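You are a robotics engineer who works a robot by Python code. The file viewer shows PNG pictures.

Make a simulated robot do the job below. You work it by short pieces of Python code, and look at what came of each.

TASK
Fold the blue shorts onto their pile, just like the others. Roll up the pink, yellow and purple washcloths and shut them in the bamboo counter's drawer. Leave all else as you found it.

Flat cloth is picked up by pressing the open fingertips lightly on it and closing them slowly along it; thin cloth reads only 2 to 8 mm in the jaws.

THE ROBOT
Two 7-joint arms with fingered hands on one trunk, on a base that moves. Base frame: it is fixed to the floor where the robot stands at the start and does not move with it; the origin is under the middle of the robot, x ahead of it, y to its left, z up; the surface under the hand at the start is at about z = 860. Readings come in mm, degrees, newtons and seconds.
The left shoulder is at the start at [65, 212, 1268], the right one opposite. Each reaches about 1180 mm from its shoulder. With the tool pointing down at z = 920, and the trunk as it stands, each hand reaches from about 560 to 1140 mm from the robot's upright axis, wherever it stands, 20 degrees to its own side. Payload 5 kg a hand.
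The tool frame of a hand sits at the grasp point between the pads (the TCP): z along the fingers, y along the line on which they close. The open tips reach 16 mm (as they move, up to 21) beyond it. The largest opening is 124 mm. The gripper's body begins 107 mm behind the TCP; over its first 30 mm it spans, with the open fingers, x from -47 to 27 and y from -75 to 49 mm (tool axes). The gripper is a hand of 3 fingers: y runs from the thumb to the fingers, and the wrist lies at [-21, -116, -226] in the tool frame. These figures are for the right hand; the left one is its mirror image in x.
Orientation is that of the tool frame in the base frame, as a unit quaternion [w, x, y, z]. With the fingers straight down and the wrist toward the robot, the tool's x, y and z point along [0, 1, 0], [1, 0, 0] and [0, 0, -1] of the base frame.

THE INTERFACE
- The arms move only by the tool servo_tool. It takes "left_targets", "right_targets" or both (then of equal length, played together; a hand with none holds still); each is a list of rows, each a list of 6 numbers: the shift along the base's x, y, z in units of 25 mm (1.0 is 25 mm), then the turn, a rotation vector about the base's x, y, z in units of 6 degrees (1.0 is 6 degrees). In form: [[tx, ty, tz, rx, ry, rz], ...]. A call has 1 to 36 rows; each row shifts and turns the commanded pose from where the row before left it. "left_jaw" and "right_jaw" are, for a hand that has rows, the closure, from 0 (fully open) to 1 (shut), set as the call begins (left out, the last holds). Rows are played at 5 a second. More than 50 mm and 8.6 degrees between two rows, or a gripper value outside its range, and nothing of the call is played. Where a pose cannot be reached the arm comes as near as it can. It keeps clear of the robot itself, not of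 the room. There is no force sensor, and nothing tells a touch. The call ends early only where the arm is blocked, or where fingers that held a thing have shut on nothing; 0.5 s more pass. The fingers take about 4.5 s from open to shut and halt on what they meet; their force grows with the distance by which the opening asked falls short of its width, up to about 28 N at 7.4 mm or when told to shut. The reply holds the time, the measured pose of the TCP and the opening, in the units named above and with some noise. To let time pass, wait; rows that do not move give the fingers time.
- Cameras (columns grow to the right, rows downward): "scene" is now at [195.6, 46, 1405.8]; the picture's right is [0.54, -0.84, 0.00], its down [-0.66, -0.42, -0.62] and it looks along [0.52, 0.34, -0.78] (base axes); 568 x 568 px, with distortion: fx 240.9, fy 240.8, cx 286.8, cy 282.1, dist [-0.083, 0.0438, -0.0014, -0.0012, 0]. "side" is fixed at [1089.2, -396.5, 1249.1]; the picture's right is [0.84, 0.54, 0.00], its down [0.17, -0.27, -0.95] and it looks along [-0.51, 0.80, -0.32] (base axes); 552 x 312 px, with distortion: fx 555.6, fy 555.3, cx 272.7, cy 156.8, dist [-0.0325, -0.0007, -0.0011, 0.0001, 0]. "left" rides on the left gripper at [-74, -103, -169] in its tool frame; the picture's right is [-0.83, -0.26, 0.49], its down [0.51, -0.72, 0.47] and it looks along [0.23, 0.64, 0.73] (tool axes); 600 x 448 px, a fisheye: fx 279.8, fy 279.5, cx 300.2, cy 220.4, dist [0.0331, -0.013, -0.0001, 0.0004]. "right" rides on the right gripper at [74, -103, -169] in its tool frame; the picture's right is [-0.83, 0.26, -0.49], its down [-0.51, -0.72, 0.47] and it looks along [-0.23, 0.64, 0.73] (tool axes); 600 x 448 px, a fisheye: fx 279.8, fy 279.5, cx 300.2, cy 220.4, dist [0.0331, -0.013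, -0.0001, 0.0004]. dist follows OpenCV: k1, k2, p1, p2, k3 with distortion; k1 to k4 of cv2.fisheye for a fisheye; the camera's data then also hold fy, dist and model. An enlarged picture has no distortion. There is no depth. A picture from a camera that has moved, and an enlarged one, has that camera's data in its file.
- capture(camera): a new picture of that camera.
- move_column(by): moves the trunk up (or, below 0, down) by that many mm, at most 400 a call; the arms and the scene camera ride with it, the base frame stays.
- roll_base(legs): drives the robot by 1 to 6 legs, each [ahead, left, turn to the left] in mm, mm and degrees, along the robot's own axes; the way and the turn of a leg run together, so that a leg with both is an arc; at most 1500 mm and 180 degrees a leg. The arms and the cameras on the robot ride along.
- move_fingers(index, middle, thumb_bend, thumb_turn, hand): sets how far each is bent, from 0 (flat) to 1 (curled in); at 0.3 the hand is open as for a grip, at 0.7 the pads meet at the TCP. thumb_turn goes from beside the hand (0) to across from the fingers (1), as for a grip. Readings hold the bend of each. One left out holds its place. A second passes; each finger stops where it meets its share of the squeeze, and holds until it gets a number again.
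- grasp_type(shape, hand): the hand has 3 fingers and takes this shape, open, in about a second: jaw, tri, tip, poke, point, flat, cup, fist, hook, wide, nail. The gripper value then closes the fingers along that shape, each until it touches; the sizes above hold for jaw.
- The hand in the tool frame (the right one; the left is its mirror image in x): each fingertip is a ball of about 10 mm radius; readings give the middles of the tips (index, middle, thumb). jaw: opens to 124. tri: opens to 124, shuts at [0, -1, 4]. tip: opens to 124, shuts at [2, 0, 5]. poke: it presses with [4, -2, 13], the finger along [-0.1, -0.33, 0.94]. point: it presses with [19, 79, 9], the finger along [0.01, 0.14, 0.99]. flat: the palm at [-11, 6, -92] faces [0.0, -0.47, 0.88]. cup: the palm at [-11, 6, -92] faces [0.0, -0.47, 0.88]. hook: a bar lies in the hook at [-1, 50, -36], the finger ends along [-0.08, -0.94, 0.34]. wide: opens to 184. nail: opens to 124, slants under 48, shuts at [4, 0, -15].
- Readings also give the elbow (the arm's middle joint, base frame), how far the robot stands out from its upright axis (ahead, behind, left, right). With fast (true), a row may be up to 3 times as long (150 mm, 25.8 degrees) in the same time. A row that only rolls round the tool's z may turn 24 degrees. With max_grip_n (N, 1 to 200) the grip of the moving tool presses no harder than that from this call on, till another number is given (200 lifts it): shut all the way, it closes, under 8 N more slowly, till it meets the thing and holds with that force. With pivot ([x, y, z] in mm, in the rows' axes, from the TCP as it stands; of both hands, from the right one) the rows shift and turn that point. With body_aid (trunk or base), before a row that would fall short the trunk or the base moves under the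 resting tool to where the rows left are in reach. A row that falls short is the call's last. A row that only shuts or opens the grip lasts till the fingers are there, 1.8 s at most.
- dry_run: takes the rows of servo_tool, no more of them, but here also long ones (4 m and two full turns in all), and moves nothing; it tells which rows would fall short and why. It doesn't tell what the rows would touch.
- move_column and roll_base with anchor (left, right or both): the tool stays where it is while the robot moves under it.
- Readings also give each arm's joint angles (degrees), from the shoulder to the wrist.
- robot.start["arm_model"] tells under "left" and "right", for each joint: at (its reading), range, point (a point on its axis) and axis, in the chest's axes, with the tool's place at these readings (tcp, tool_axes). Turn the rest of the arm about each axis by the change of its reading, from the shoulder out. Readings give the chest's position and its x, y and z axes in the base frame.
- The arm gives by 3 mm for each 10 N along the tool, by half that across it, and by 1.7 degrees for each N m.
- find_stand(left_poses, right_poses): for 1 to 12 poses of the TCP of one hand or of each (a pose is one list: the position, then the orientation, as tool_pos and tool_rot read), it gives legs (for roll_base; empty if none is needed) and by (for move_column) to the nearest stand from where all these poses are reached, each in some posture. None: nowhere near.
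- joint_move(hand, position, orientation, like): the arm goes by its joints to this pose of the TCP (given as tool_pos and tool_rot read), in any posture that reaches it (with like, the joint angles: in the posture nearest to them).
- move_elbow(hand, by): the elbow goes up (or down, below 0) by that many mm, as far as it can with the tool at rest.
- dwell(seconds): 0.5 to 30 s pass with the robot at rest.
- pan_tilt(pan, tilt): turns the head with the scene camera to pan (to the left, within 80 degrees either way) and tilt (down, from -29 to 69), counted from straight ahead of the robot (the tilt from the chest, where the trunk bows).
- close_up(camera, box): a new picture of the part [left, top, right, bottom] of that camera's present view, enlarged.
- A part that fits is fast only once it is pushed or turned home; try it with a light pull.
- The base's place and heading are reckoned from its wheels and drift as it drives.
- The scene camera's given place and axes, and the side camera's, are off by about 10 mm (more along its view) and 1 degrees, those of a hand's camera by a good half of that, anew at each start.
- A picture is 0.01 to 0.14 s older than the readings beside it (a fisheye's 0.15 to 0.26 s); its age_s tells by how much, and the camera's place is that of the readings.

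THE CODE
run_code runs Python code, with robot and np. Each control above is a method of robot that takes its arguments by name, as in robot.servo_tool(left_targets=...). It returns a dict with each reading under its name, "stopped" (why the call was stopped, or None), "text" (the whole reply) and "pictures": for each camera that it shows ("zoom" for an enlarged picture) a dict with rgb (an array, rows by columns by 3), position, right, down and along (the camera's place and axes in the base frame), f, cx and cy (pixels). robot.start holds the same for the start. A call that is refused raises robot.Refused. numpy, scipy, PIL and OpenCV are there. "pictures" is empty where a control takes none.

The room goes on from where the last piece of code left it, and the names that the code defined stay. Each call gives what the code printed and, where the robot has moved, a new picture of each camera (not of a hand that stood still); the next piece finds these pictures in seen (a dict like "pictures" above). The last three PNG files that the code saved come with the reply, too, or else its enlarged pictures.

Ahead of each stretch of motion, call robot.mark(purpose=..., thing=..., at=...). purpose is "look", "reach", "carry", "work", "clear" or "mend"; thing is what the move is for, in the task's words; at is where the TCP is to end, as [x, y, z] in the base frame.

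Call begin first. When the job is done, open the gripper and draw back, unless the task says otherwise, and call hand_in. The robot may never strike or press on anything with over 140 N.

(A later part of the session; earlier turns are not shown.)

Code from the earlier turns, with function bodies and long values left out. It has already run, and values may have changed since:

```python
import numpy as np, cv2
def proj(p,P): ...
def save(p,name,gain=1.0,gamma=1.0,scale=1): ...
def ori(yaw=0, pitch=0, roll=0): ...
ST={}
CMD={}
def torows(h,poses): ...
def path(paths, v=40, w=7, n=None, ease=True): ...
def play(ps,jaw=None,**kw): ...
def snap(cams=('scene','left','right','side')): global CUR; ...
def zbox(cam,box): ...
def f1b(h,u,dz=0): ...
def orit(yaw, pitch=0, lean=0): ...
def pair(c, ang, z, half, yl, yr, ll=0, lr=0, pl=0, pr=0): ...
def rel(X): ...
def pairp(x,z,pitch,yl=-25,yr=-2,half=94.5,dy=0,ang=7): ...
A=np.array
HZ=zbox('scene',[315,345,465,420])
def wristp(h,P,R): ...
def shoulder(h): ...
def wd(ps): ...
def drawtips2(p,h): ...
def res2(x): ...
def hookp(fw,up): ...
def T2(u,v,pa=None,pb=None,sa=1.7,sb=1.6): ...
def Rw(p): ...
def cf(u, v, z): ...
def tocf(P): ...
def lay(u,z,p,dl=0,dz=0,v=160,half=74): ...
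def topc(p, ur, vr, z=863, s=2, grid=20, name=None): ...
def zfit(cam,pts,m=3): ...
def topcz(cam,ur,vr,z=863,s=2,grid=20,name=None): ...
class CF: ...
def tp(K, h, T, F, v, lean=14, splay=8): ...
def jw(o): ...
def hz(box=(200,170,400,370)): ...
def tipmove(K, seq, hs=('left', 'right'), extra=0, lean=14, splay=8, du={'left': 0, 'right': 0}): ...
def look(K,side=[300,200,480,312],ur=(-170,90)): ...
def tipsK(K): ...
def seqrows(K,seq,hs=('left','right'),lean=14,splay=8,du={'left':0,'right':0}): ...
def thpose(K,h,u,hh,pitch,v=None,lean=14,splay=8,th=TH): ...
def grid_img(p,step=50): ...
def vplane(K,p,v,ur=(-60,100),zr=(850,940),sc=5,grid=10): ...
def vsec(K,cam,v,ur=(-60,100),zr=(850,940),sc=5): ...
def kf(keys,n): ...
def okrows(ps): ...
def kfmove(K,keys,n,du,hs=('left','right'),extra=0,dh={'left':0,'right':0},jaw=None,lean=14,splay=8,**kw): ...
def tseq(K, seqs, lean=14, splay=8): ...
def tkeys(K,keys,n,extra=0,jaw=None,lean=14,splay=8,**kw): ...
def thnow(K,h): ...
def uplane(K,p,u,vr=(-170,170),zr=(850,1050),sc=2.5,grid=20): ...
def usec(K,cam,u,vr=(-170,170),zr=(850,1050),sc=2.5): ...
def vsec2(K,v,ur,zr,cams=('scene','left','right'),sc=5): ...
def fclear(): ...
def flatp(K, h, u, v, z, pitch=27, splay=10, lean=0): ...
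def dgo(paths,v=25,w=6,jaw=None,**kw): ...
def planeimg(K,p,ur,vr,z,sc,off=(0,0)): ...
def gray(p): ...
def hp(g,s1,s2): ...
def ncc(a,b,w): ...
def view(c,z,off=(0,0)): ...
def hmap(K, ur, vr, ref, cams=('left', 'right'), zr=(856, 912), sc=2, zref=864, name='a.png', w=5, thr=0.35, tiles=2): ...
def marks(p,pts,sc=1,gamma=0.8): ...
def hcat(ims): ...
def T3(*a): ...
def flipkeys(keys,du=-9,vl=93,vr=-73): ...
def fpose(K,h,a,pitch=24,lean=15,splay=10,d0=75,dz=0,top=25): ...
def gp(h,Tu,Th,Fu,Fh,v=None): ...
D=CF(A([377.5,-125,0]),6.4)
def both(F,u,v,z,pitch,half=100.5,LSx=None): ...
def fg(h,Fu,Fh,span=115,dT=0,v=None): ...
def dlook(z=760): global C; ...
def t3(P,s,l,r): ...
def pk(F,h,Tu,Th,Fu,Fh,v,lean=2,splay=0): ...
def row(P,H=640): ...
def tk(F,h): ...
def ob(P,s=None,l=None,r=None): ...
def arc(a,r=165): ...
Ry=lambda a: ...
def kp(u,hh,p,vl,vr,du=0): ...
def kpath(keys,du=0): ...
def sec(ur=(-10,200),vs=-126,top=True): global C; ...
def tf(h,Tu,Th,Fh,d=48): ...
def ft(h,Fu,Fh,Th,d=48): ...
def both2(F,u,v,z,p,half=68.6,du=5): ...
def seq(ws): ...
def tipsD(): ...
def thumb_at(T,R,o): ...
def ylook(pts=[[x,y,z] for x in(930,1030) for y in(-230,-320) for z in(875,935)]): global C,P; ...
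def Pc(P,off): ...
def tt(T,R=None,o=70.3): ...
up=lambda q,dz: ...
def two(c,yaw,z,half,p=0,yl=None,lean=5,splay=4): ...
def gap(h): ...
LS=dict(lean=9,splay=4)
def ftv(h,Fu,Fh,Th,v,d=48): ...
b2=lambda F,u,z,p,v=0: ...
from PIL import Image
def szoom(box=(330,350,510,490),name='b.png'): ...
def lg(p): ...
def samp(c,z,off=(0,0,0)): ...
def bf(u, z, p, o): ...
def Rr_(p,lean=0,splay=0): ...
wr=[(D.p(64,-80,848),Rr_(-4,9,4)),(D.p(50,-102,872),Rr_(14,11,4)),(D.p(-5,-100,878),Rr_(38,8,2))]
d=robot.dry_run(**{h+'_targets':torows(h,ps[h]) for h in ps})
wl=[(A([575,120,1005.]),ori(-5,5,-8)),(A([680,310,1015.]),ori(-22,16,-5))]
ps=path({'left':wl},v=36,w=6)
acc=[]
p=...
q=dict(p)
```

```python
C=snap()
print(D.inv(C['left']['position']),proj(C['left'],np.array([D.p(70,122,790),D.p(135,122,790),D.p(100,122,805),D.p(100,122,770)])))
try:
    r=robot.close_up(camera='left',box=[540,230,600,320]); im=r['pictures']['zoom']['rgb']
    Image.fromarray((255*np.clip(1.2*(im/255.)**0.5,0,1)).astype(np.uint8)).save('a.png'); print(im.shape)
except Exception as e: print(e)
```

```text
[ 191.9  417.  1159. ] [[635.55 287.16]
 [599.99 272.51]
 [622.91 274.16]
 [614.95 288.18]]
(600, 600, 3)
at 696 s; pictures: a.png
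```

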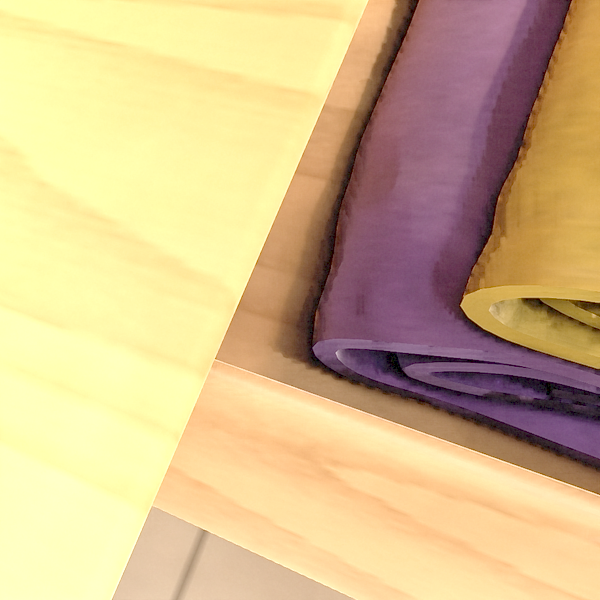

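```python
acc=[]
for k in range(3):
    p=zbox('left',[575,235,600,335]); acc.append(p['rgb'].astype(np.float32))
p['rgb']=np.mean(acc,0)
q=dict(p); q['rgb']=(255*np.clip(1.1*(p['rgb']/255.)**0.55,0,1)).astype(np.uint8)
Image.fromarray(cv2.resize(q['rgb'],None,fx=1.8,fy=1.8,interpolation=cv2.INTER_CUBIC)).save('a.png')
Image.fromarray(vplane(D,q,118,(40,180),(725,825),7)).save('b.png')
```

```text
at 696 s; pictures: a.png, b.png
```

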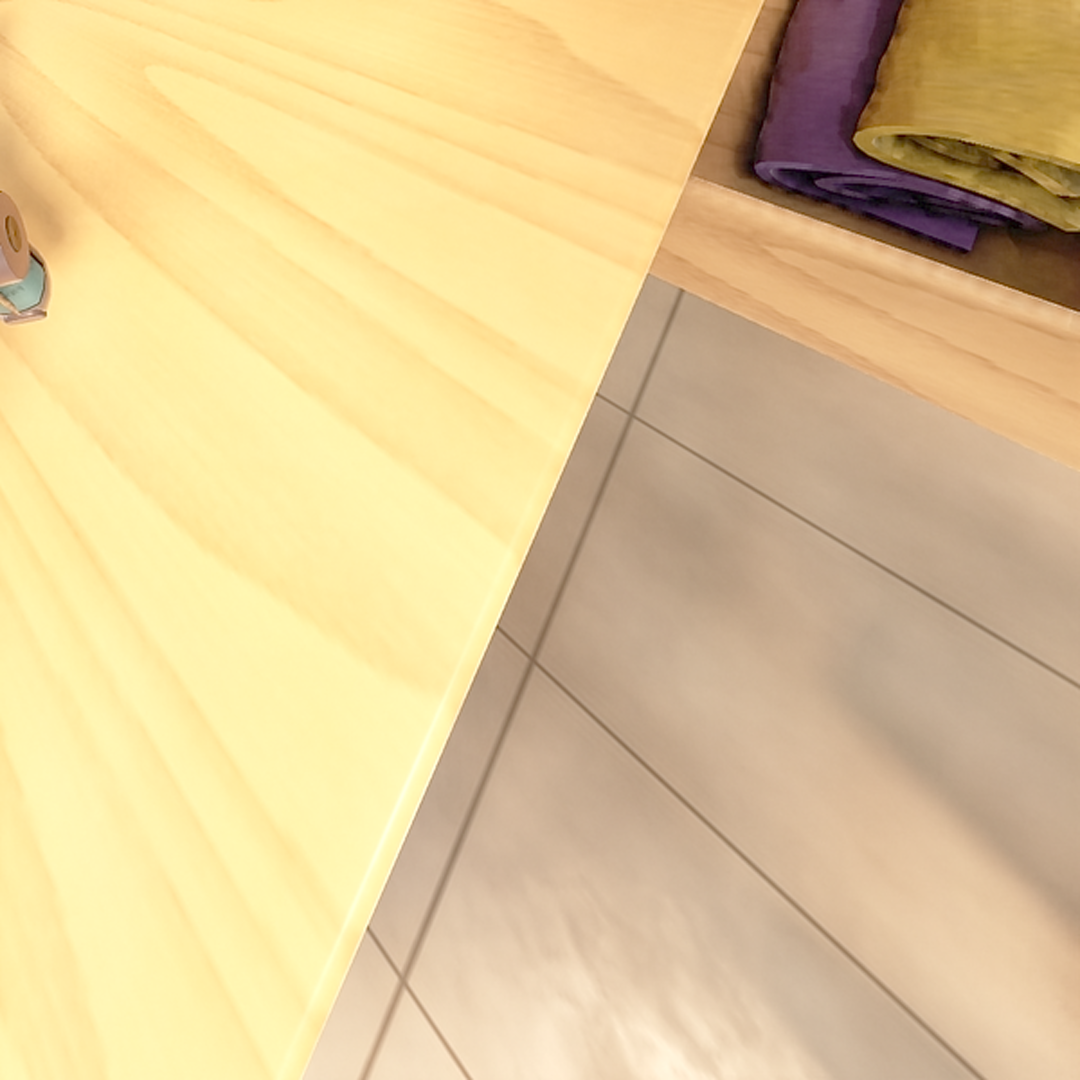

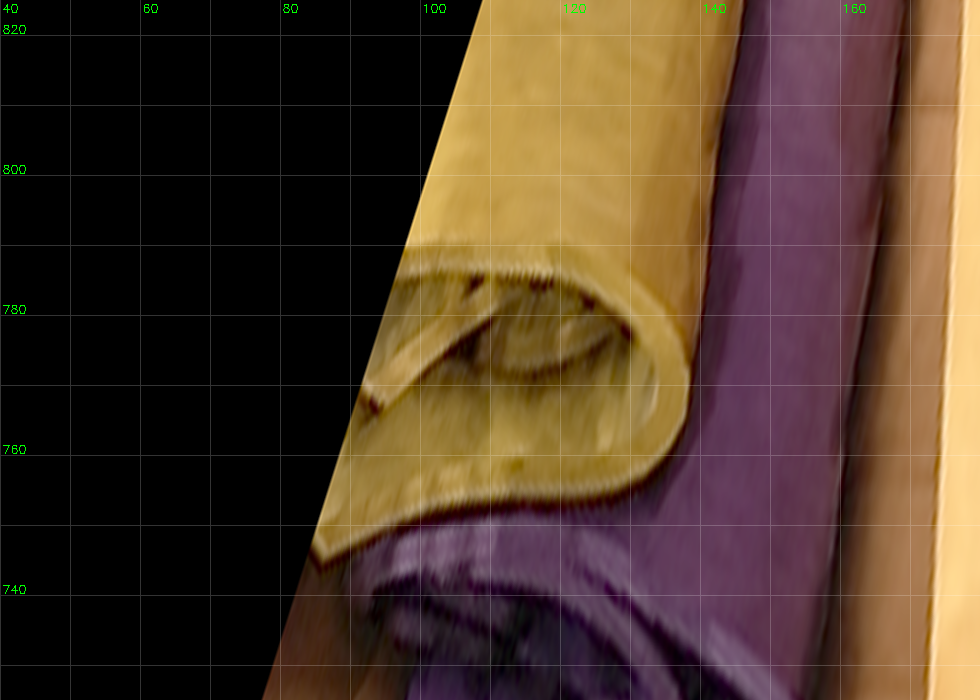

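```python
RPU=Rr_(43,0,0)
wr=[(D.p(-70,-72,868),Rr_(42,5,1)),(D.p(-104,-28,810),Rr_(43,2,0)),(D.p(-98,-6,757),RPU)]
ps=path({'right':wr},v=24,w=5)
print([round(np.linalg.norm(wristp('right',P,R)-shoulder('right'))) for P,R in ps['right']])
print([np.round(D.inv(P)).tolist() for P,R in ps['right']])
sv=dict(CMD); CMD['right']=ps['right'][-1]; ps2=path({'right':[(D.p(134,-6,757),RPU)]},v=20); CMD.update(sv)
d=robot.dry_run(right_targets=torows('right',ps['right']+ps2['right'])); print(len(ps['right']),d['text'][:700])
```

```text
[404, 403, 403, 406, 409, 417, 428, 439, 451, 464, 468]
[[-13.0, -98.0, 878.0], [-34.0, -90.0, 876.0], [-54.0, -81.0, 873.0], [-70.0, -72.0, 868.0], [-84.0, -61.0, 858.0], [-96.0, -48.0, 841.0], [-103.0, -35.0, 822.0], [-104.0, -25.0, 803.0], [-102.0, -16.0, 784.0], [-99.0, -8.0, 764.0], [-98.0, -6.0, 757.0]]
11 every row is in reach
right fingertips at the last pose, as now bent (base frame): [[531.0, -110.0, 767.0], [533.0, -135.0, 766.0], [503.0, -123.0, 741.0]]
at 696 s; pictures: scene, side
```

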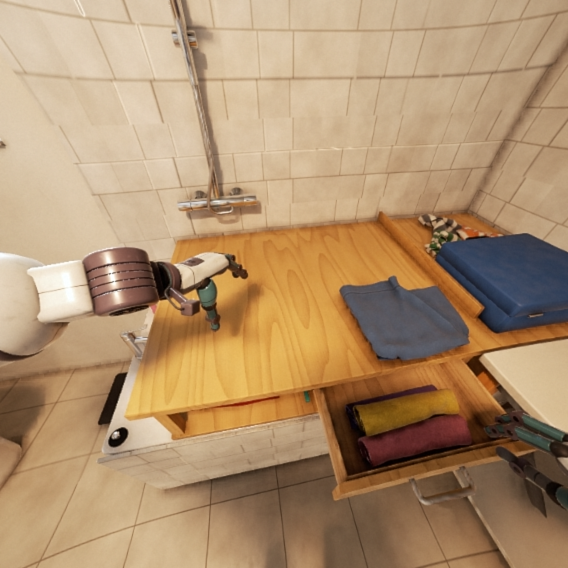

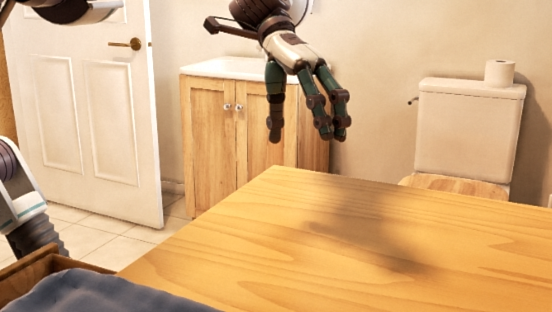

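```python
wr=[(D.p(-70,-70,868),Rr_(42,5,1)),(D.p(-106,-24,810),Rr_(43,2,0)),(D.p(-101,2,757),RPU)]
robot.mark(purpose='reach',thing="bamboo counter's drawer",at=[float(x) for x in wr[-1][0]])
dgo({'right':wr},v=24,w=5,jaw={'right':1.0},max_grip_n=200)
tipsD(); fclear()
C=snap()
z=szoom((370,420,520,560),'a.png')
save(zbox('right',[150,120,450,420]),'b.png',gamma=0.55)
```

```text
left err [-0.3 -0.4 -0.8] open 121.6 [[404.6, 357.3, 1029.6], [417.1, 378.7, 1027.8], [287.7, 431.1, 992.6]]
right err [ 4.1 -4.7  0.6] open 0.0 [[-89.1, 6.4, 758.9], [-90.9, -19.3, 758.4], [-102.1, -4.8, 748.9]]
left elbow [ 344.  811. 1227.] bulge [ 467.  556. 1208.] low 1123 wrist [ 536.  412. 1198.] q [107.6, 55.7, -91.9, 131.5, 38.9, -51.1, 64.9]
right elbow [ 214. -476. 1135.] bulge [ 107. -290.  949.] low 831 wrist [  46. -186.  845.] q [33.9, 78.1, -118.0, 128.5, -92.1, -100.3, 130.5]
at 698 s; pictures: scene, right, side, a.png, b.png
```

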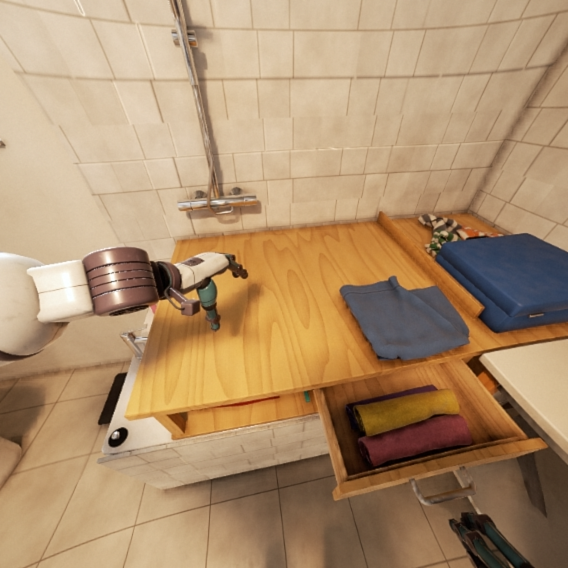

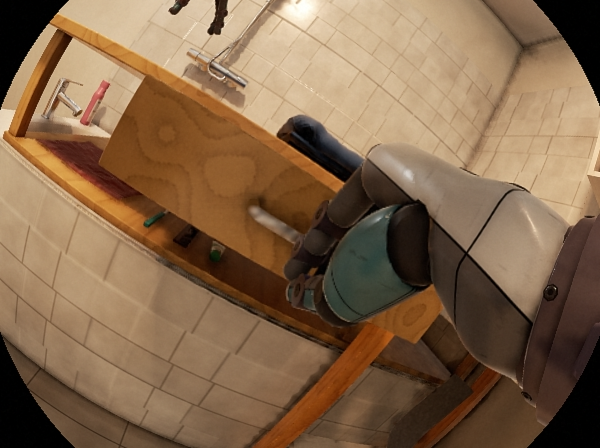

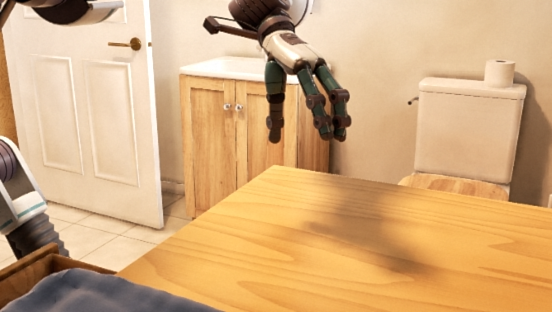

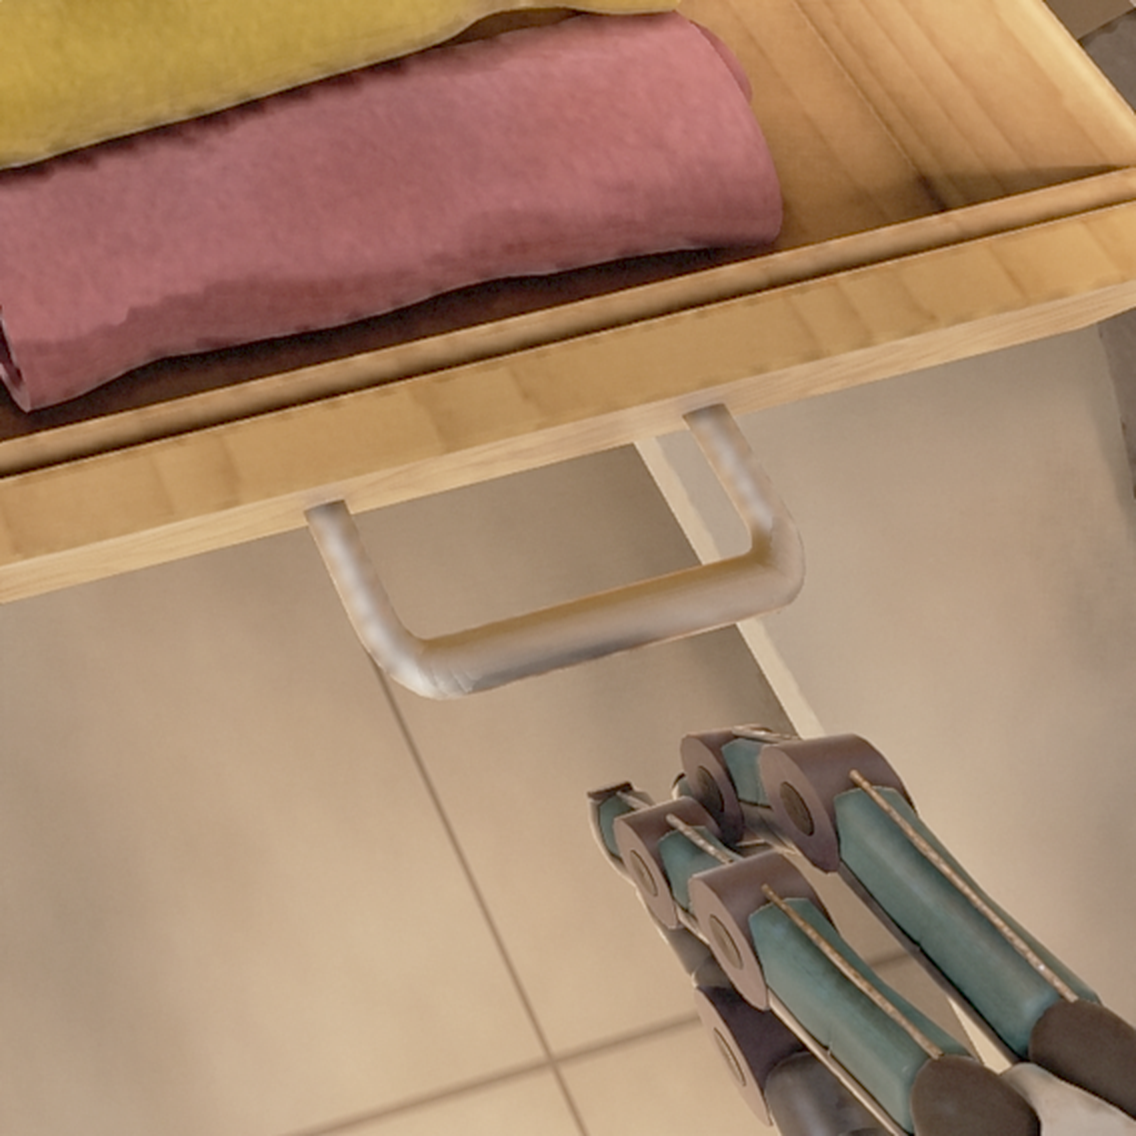

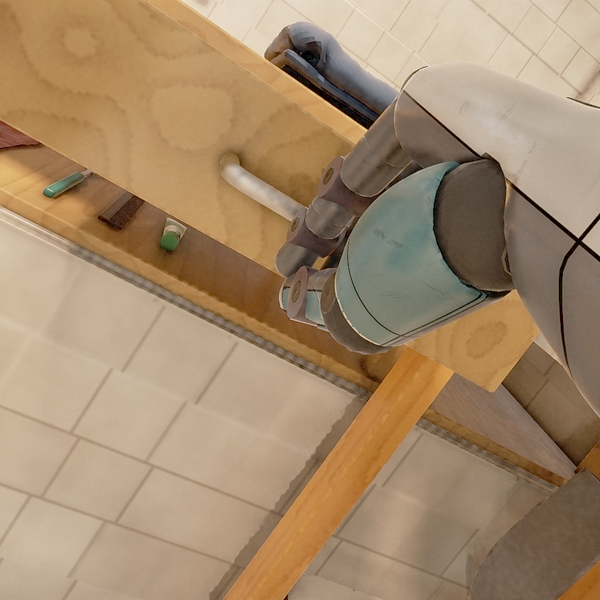

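```python
st=np.array([6,8,7,6,8,11,13,14,14,14,14,14,14,14,13,12,10,8,6,4,3.]); print(st.sum())
us=-101+np.cumsum(st)
ps={'right':[(D.p(u,2,757),RPU) for u in us]}
robot.mark(purpose='work',thing="bamboo counter's drawer",at=[float(x) for x in D.p(137,2,757)])
play(ps)
tipsD(); fclear()
C=snap()
z=szoom((310,330,490,480),'a.png')
save(zbox('right',[100,70,450,420]),'b.png',gamma=0.55)
a=D.top('scene',ur=(80,260),vr=(-220,220),z=777,sc=2.6)
Image.fromarray((255*(a/255.)**0.55).astype(np.uint8)).save('c.png')
```

```text
213.0
left err [-0.7 -0.5 -0.6] open 121.6 [[404.1, 357.3, 1029.8], [416.7, 378.6, 1028.0], [287.3, 431.1, 992.8]]
right err [ 2.4 -5.   0.7] open 0.0 [[121.9, 4.6, 758.2], [118.2, -18.0, 757.2], [109.0, -3.0, 749.7]]
left elbow [ 344.  811. 1227.] bulge [ 467.  556. 1209.] low 1124 wrist [ 535.  412. 1198.] q [107.5, 55.7, -91.9, 131.5, 38.8, -51.0, 64.9]
right elbow [ 251. -476. 1158.] bulge [ 254. -275.  958.] low 835 wrist [ 256. -162.  845.] q [49.9, 80.3, -104.5, 129.6, -71.7, -79.0, 129.5]
at 703 s; pictures: scene, right, side, a.png, b.png, c.png
```

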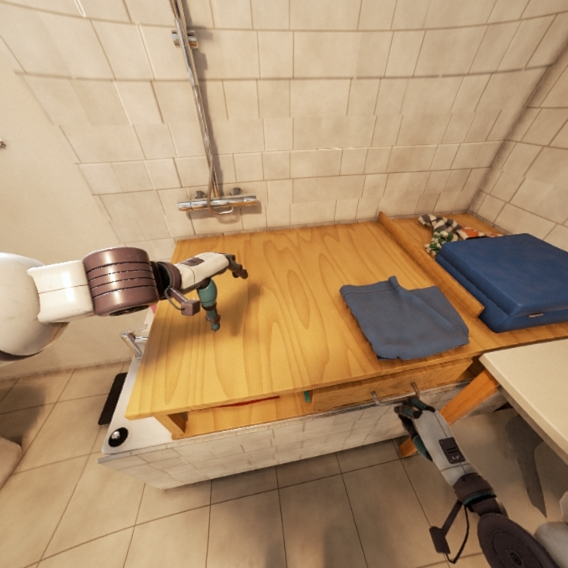

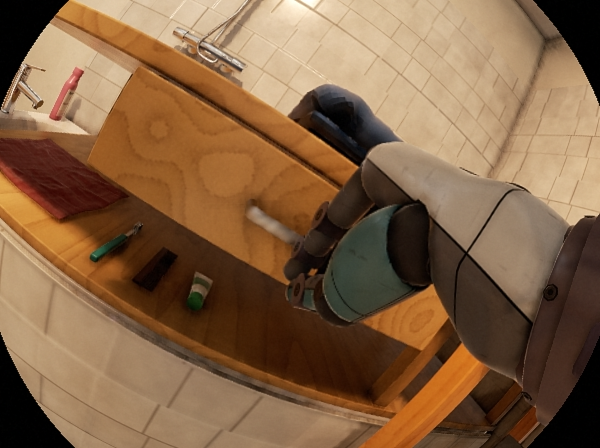

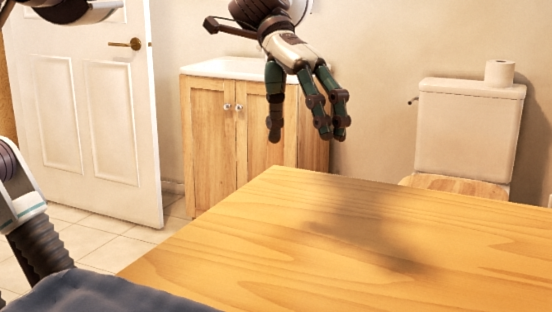

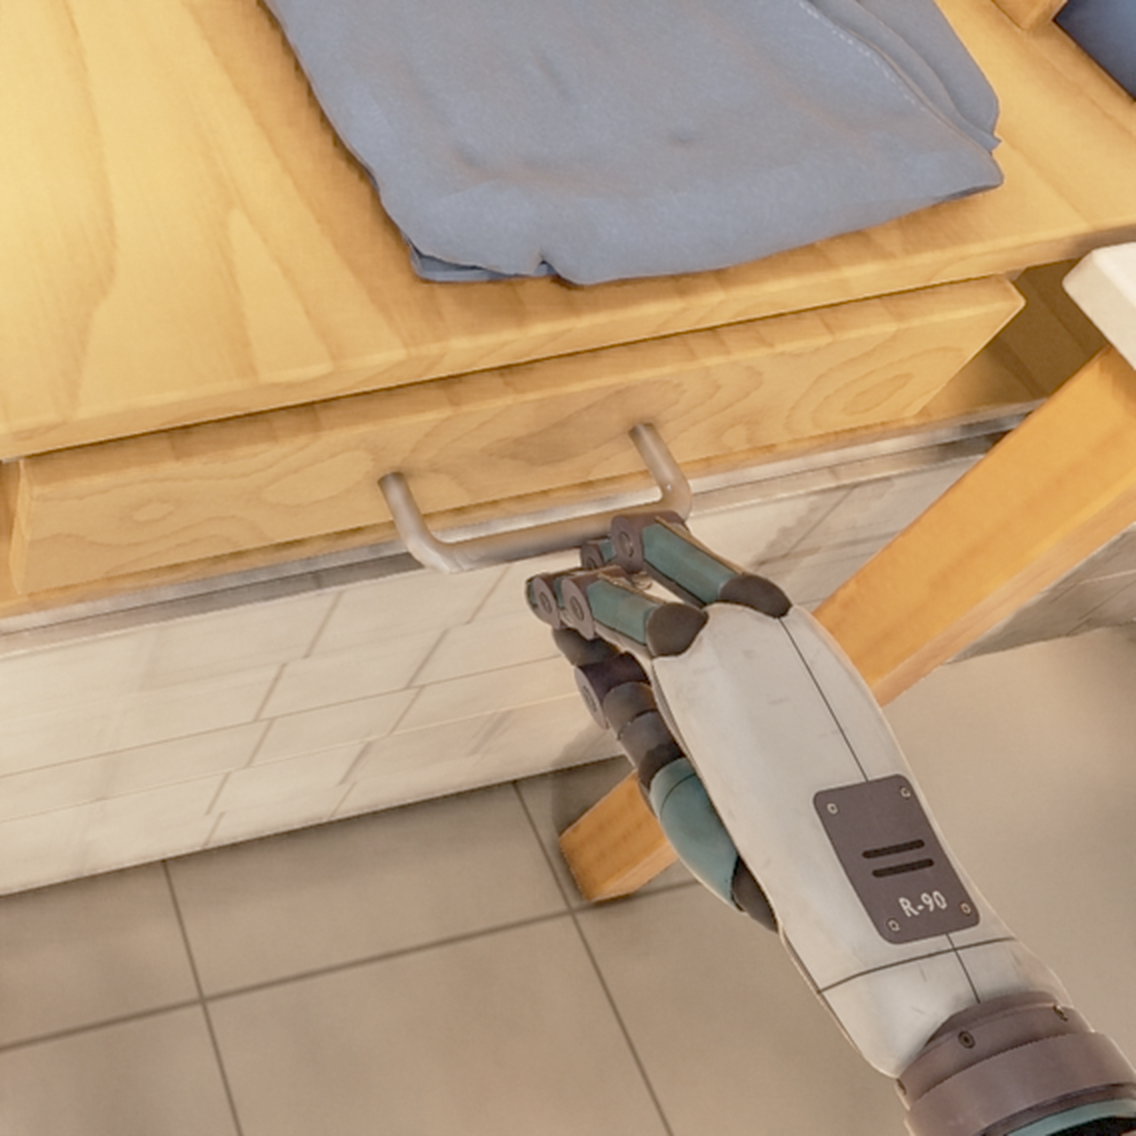

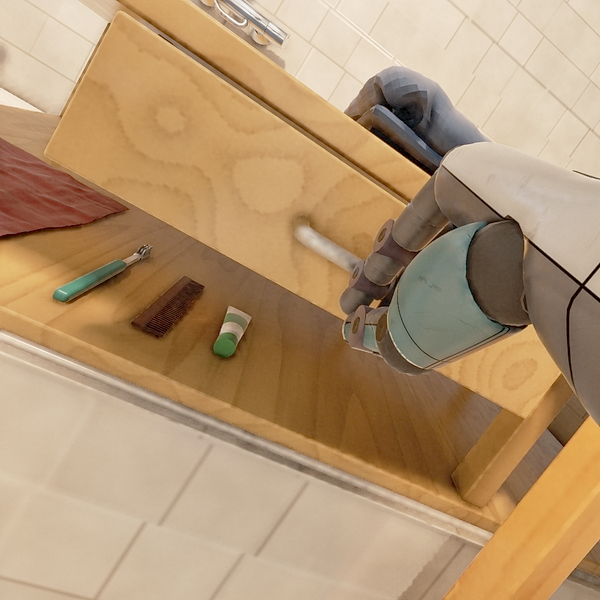

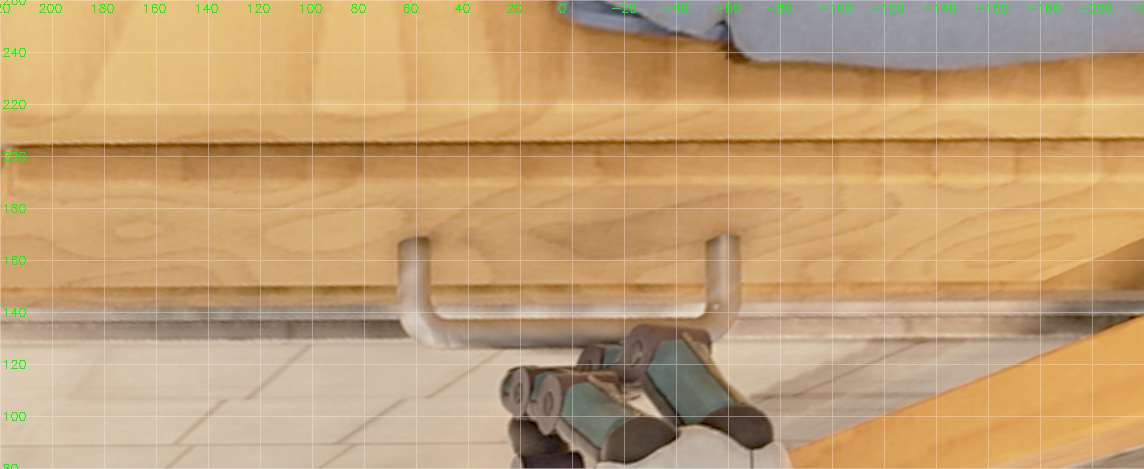

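```python
def topimg(p,ur,vr,z,sc):
    U,V=np.meshgrid(np.arange(ur[1],ur[0],-1/sc),np.arange(vr[1],vr[0],-1/sc),indexing='ij')
    P=np.array([D.O[0],D.O[1],0.])+U[...,None]*D.u+V[...,None]*D.v+A([0,0,z])
    uv=proj(p,P).astype(np.float32); im=cv2.remap(p['rgb'],uv[...,0],uv[...,1],cv2.INTER_CUBIC)
    im=(255*(im/255.)**0.6).astype(np.uint8).copy()
    for u in range(int(np.ceil(ur[0]/20))*20,ur[1],20):
        y=int((ur[1]-u)*sc); cv2.line(im,(0,y),(25,y),(0,255,0),1); cv2.putText(im,str(u),(27,y+4),0,0.4,(0,160,0),1)
    return im
cands=[]
for nm,x in list(globals().items()):
    if isinstance(x,dict):
        items=[(nm,x)] if 'rgb' in x else [(nm+'.'+str(k),y) for k,y in x.items() if isinstance(y,dict) and 'rgb' in y]
        for n_,y in items:
            if 'position' in y and y['position'][2]>1380:
                U=proj(y,D.p(158,0,777)); H_,W_=y['rgb'].shape[:2]
                if 0<U[0]<W_ and 0<U[1]<H_: cands.append((n_,np.round(y['position']).tolist(),round(y['f']),np.round(y['along'],2).tolist()))
for c in cands: print(c)
```

```text
('seen.scene', [278.0, 194.0, 1419.0], 241, [0.74, -0.03, -0.67])
('S0.scene', [196.0, 46.0, 1406.0], 241, [0.52, 0.34, -0.78])
('S1.scene', [211.0, -32.0, 1416.0], 241, [0.67, -0.24, -0.71])
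('Z5', [211.0, -32.0, 1416.0], 661, [0.67, -0.24, -0.71])
('CUR.scene', [278.0, 194.0, 1419.0], 241, [0.74, -0.03, -0.67])
("ZP.('hemNO', 's0')", [196.0, 46.0, 1406.0], 241, [0.52, 0.34, -0.78])
("ZP.('hemNI', 's0')", [196.0, 46.0, 1406.0], 241, [0.52, 0.34, -0.78])
("ZP.('hemFI', 's0')", [196.0, 46.0, 1406.0], 241, [0.52, 0.34, -0.78])
("ZP.('crotch', 's0')", [196.0, 46.0, 1406.0], 241, [0.52, 0.34, -0.78])
("ZP.('waistF', 's0')", [196.0, 46.0, 1406.0], 241, [0.52, 0.34, -0.78])
("ZP.('waistN', 's0')", [196.0, 46.0, 1406.0], 241, [0.52, 0.34, -0.78])
("ZP.('hemFO', 's0')", [196.0, 46.0, 1406.0], 241, [0.52, 0.34, -0.78])
("ZP.('pileNL', 's0')", [196.0, 46.0, 1406.0], 241, [0.52, 0.34, -0.78])
("ZP.('pileFL', 's0')", [196.0, 46.0, 1406.0], 241, [0.52, 0.34, -0.78])
("ZP.('pileNR', 's0')", [196.0, 46.0, 1406.0], 241, [0.52, 0.34, -0.78])
("ZP.('pileFR', 's0')", [196.0, 46.0, 1406.0], 241, [0.52, 0.34, -0.78])
("ZP.('pileH', 's0')", [196.0, 46.0, 1406.0], 241, [0.52, 0.34, -0.78])
('RAW.scene', [211.0, -32.0, 1416.0], 241, [0.67, -0.24, -0.71])
('RAW.s0', [196.0, 46.0, 1406.0], 241, [0.52, 0.34, -0.78])
('s0', [195.0, 44.0, 1403.0], 241, [0.53, 0.34, -0.78])
('s1', [209.0, -32.0, 1413.0], 241, [0.67, -0.25, -0.7])
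('M3', [209.0, -32.0, 1413.0], 1107, [0.67, -0.25, -0.7])
('C.scene', [276.0, 193.0, 1418.0], 241, [0.75, -0.04, -0.66])
('S2.scene', [266.0, 221.0, 1421.0], 241, [0.73, 0.16, -0.67])
('S3.scene', [266.0, 222.0, 1420.0], 241, [0.73, 0.16, -0.67])
('z', [278.0, 194.0, 1419.0], 723, [0.74, -0.03, -0.67])
('HZ', [275.0, 191.0, 1417.0], 866, [0.75, -0.04, -0.66])
('cs', [276.0, 193.0, 1418.0], 241, [0.75, -0.04, -0.66])
('pz', [277.0, 193.0, 1417.0], 477, [0.75, -0.04, -0.66])
at 703 s; pictures: none, as the robot has not moved
```

```python
def cmp_shut():
    now=zbox('scene',[320,340,470,440])
    a=topimg(HZ,(110,240),(-130,130),777,4); b=topimg(now,(110,240),(-130,130),777,4)
    Image.fromarray(np.vstack([a,b])).save('a.png')
cmp_shut()
```

```text
at 703 s; pictures: a.png
```

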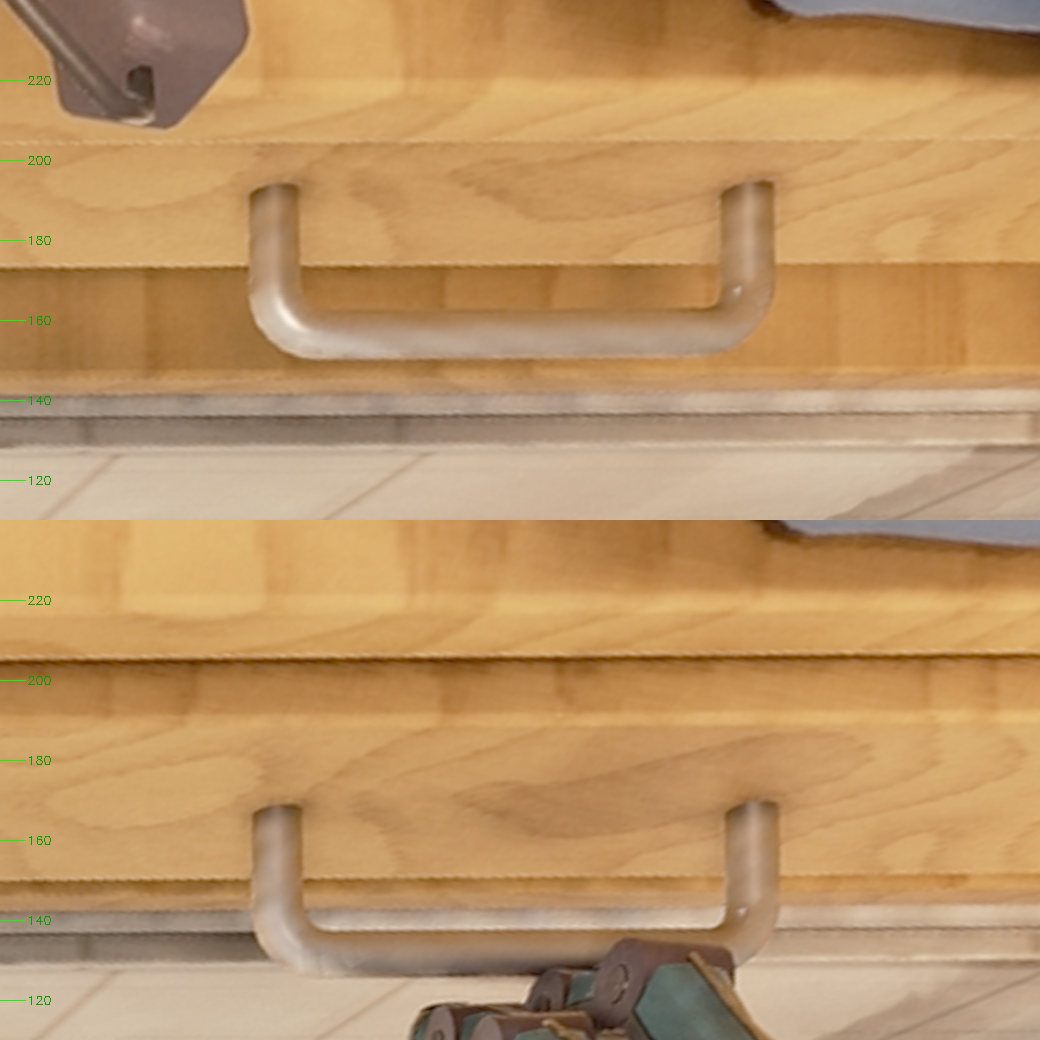

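```python
st=np.array([3,4,4,4,3,3,2.5,2,1.5]); print(st.sum())
us=112+np.cumsum(st)
play({'right':[(D.p(u,2,757),RPU) for u in us]})
tipsD(); print(ST['right_bend'])
cmp_shut()
```

```text
27.0
left err [-1.1 -0.9 -0.3] open 121.6 [[403.7, 356.9, 1030.1], [416.2, 378.3, 1028.3], [286.9, 430.7, 993.1]]
right err [ 1.7 -6.1  1.1] open 0.0 [[148.0, 3.6, 758.5], [144.4, -19.0, 757.6], [135.2, -4.0, 750.1]]
[0.7, 0.72, 0.71, 1.0]
at 705 s; pictures: scene, right, side, a.png
```

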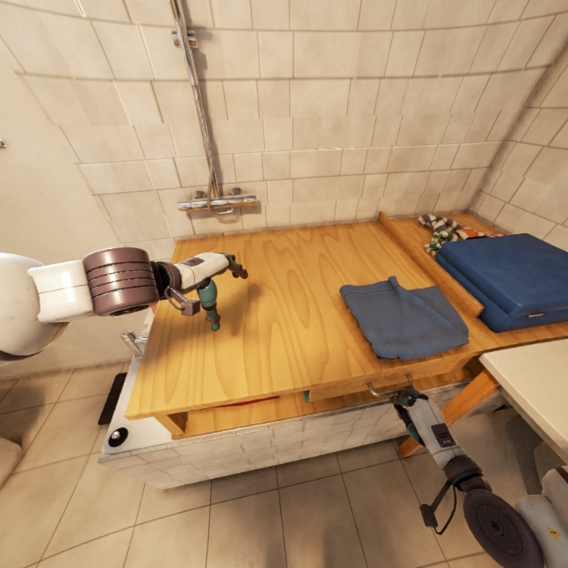

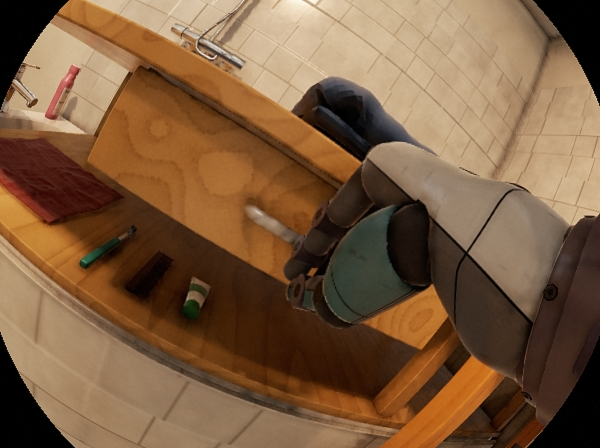

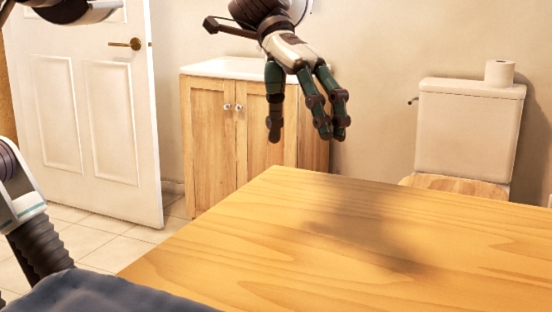

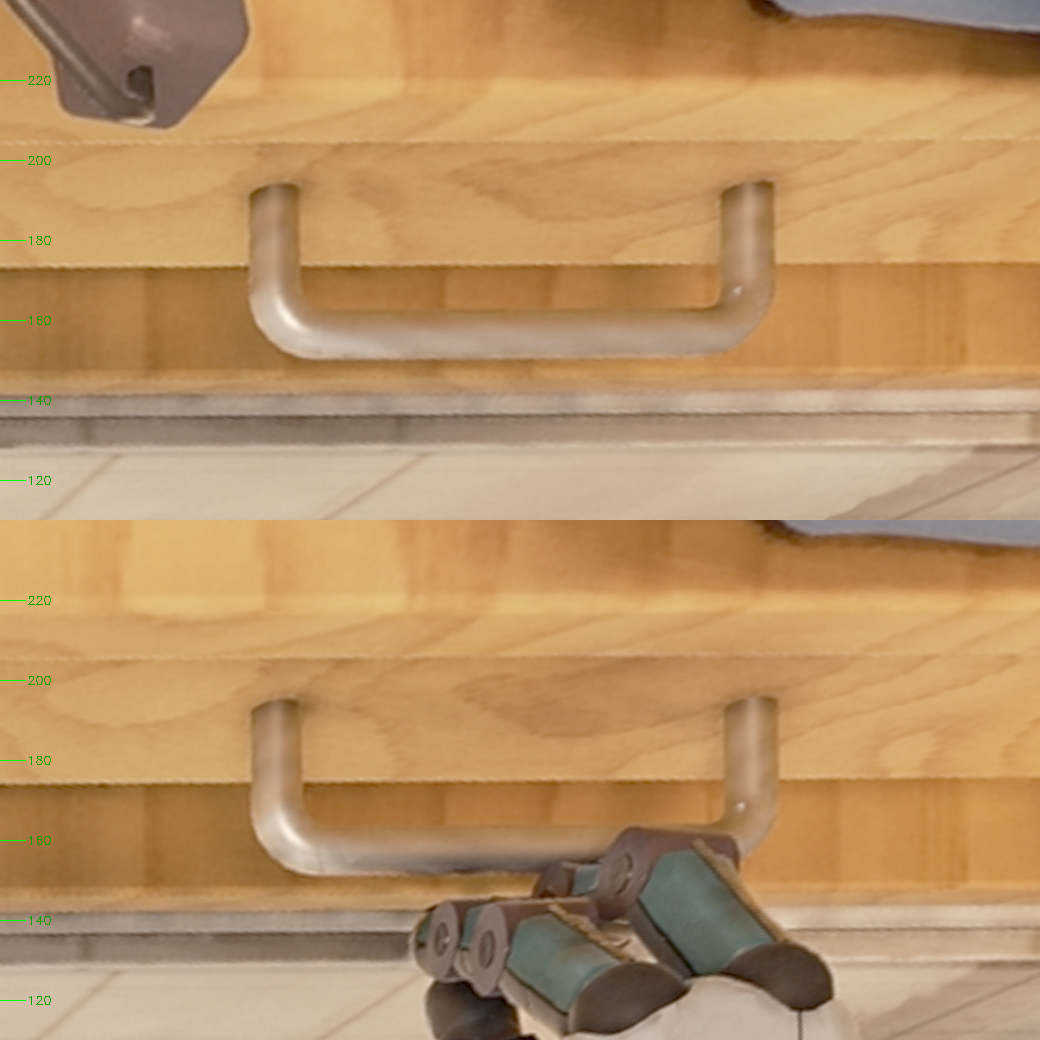

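```python
wr=[(D.p(95,0,762),RPU),(D.p(5,-15,795),RPU)]
robot.mark(purpose='clear',thing="bamboo counter's drawer",at=[float(x) for x in wr[-1][0]])
dgo({'right':wr},v=14,w=5,jaw={'right':0.0})
tipsD()
cmp_shut()
C=snap()
z=szoom((320,255,490,385),'b.png')
save(zbox('left',[400,40,600,220]),'c.png',gamma=0.6,scale=1.6)
```

```text
left err [-0.3 -0.3 -1. ] open 121.6 [[404.6, 357.4, 1029.4], [417.1, 378.8, 1027.6], [287.7, 431.2, 992.4]]
right err [ 4.  -5.   0.4] open 114.4 [[63.2, -10.9, 841.0], [64.8, -35.9, 840.3], [-43.6, -20.1, 745.0]]
at 710 s; pictures: scene, right, side, a.png, b.png, c.png
```

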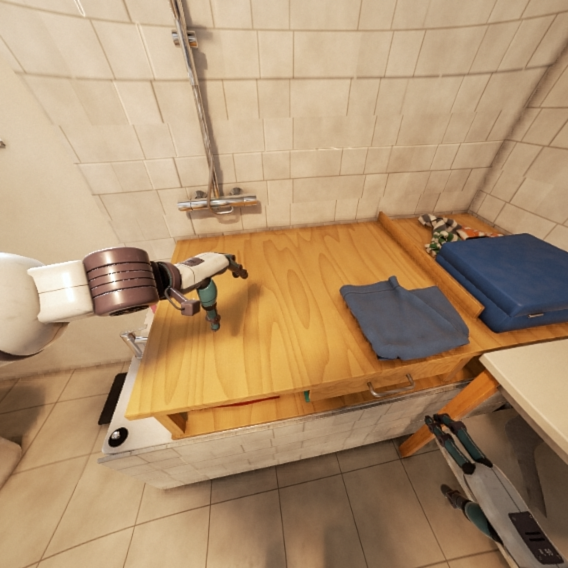

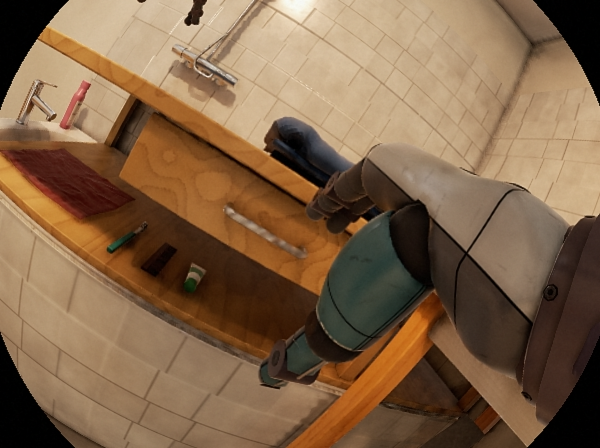

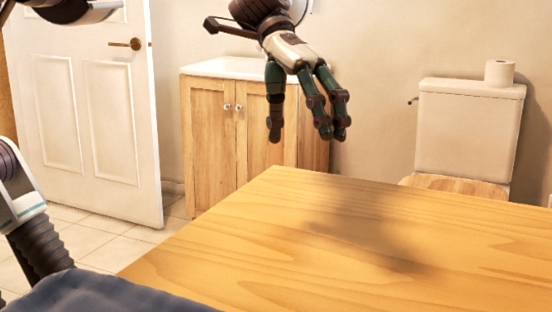

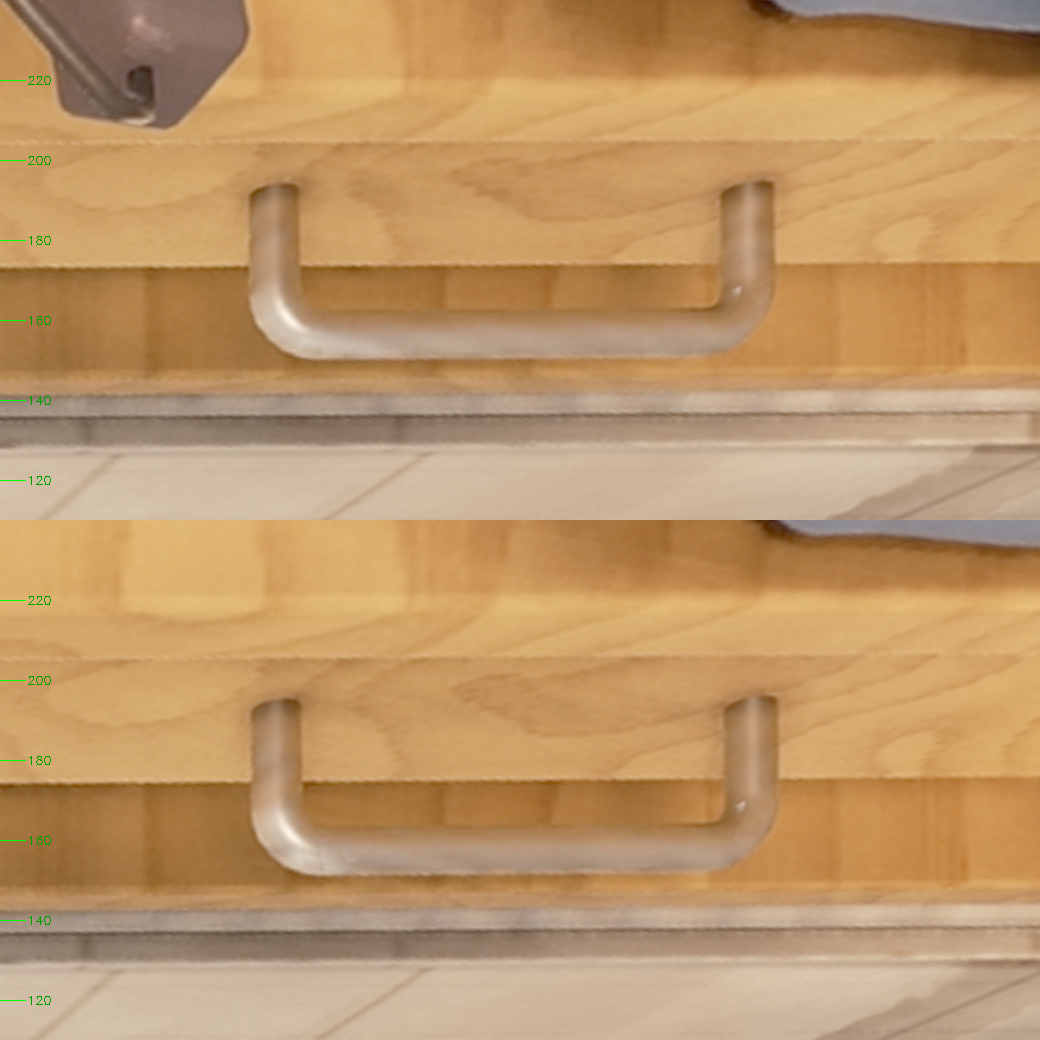

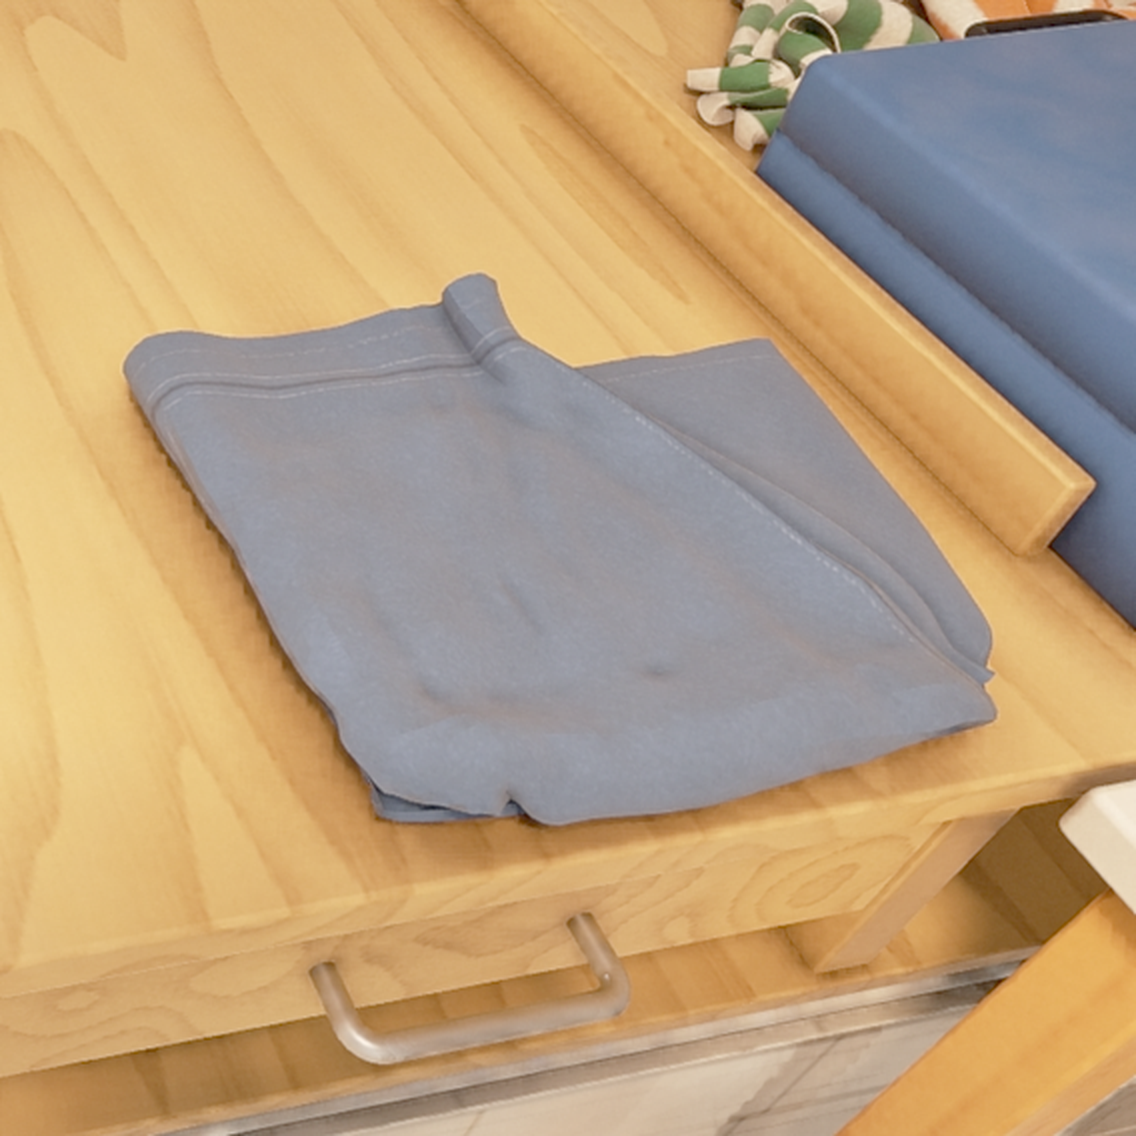

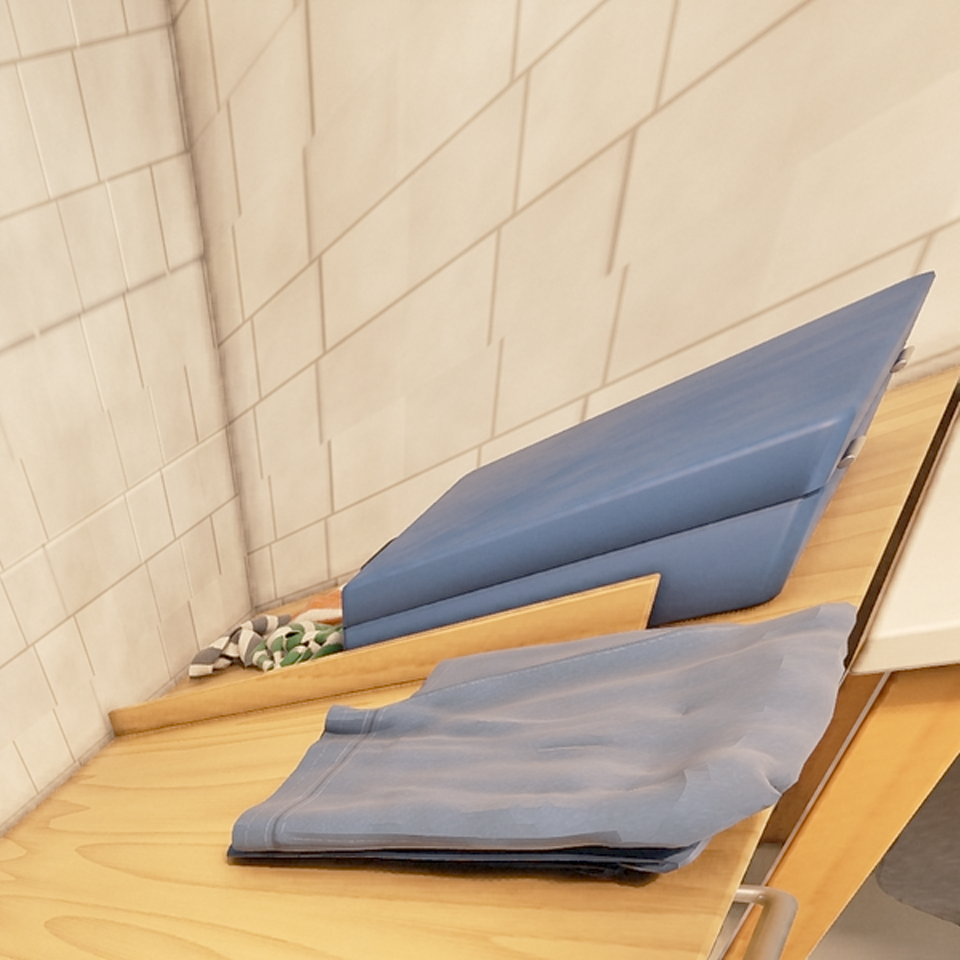

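Request:
hand_in()

```text
Handed in.
```

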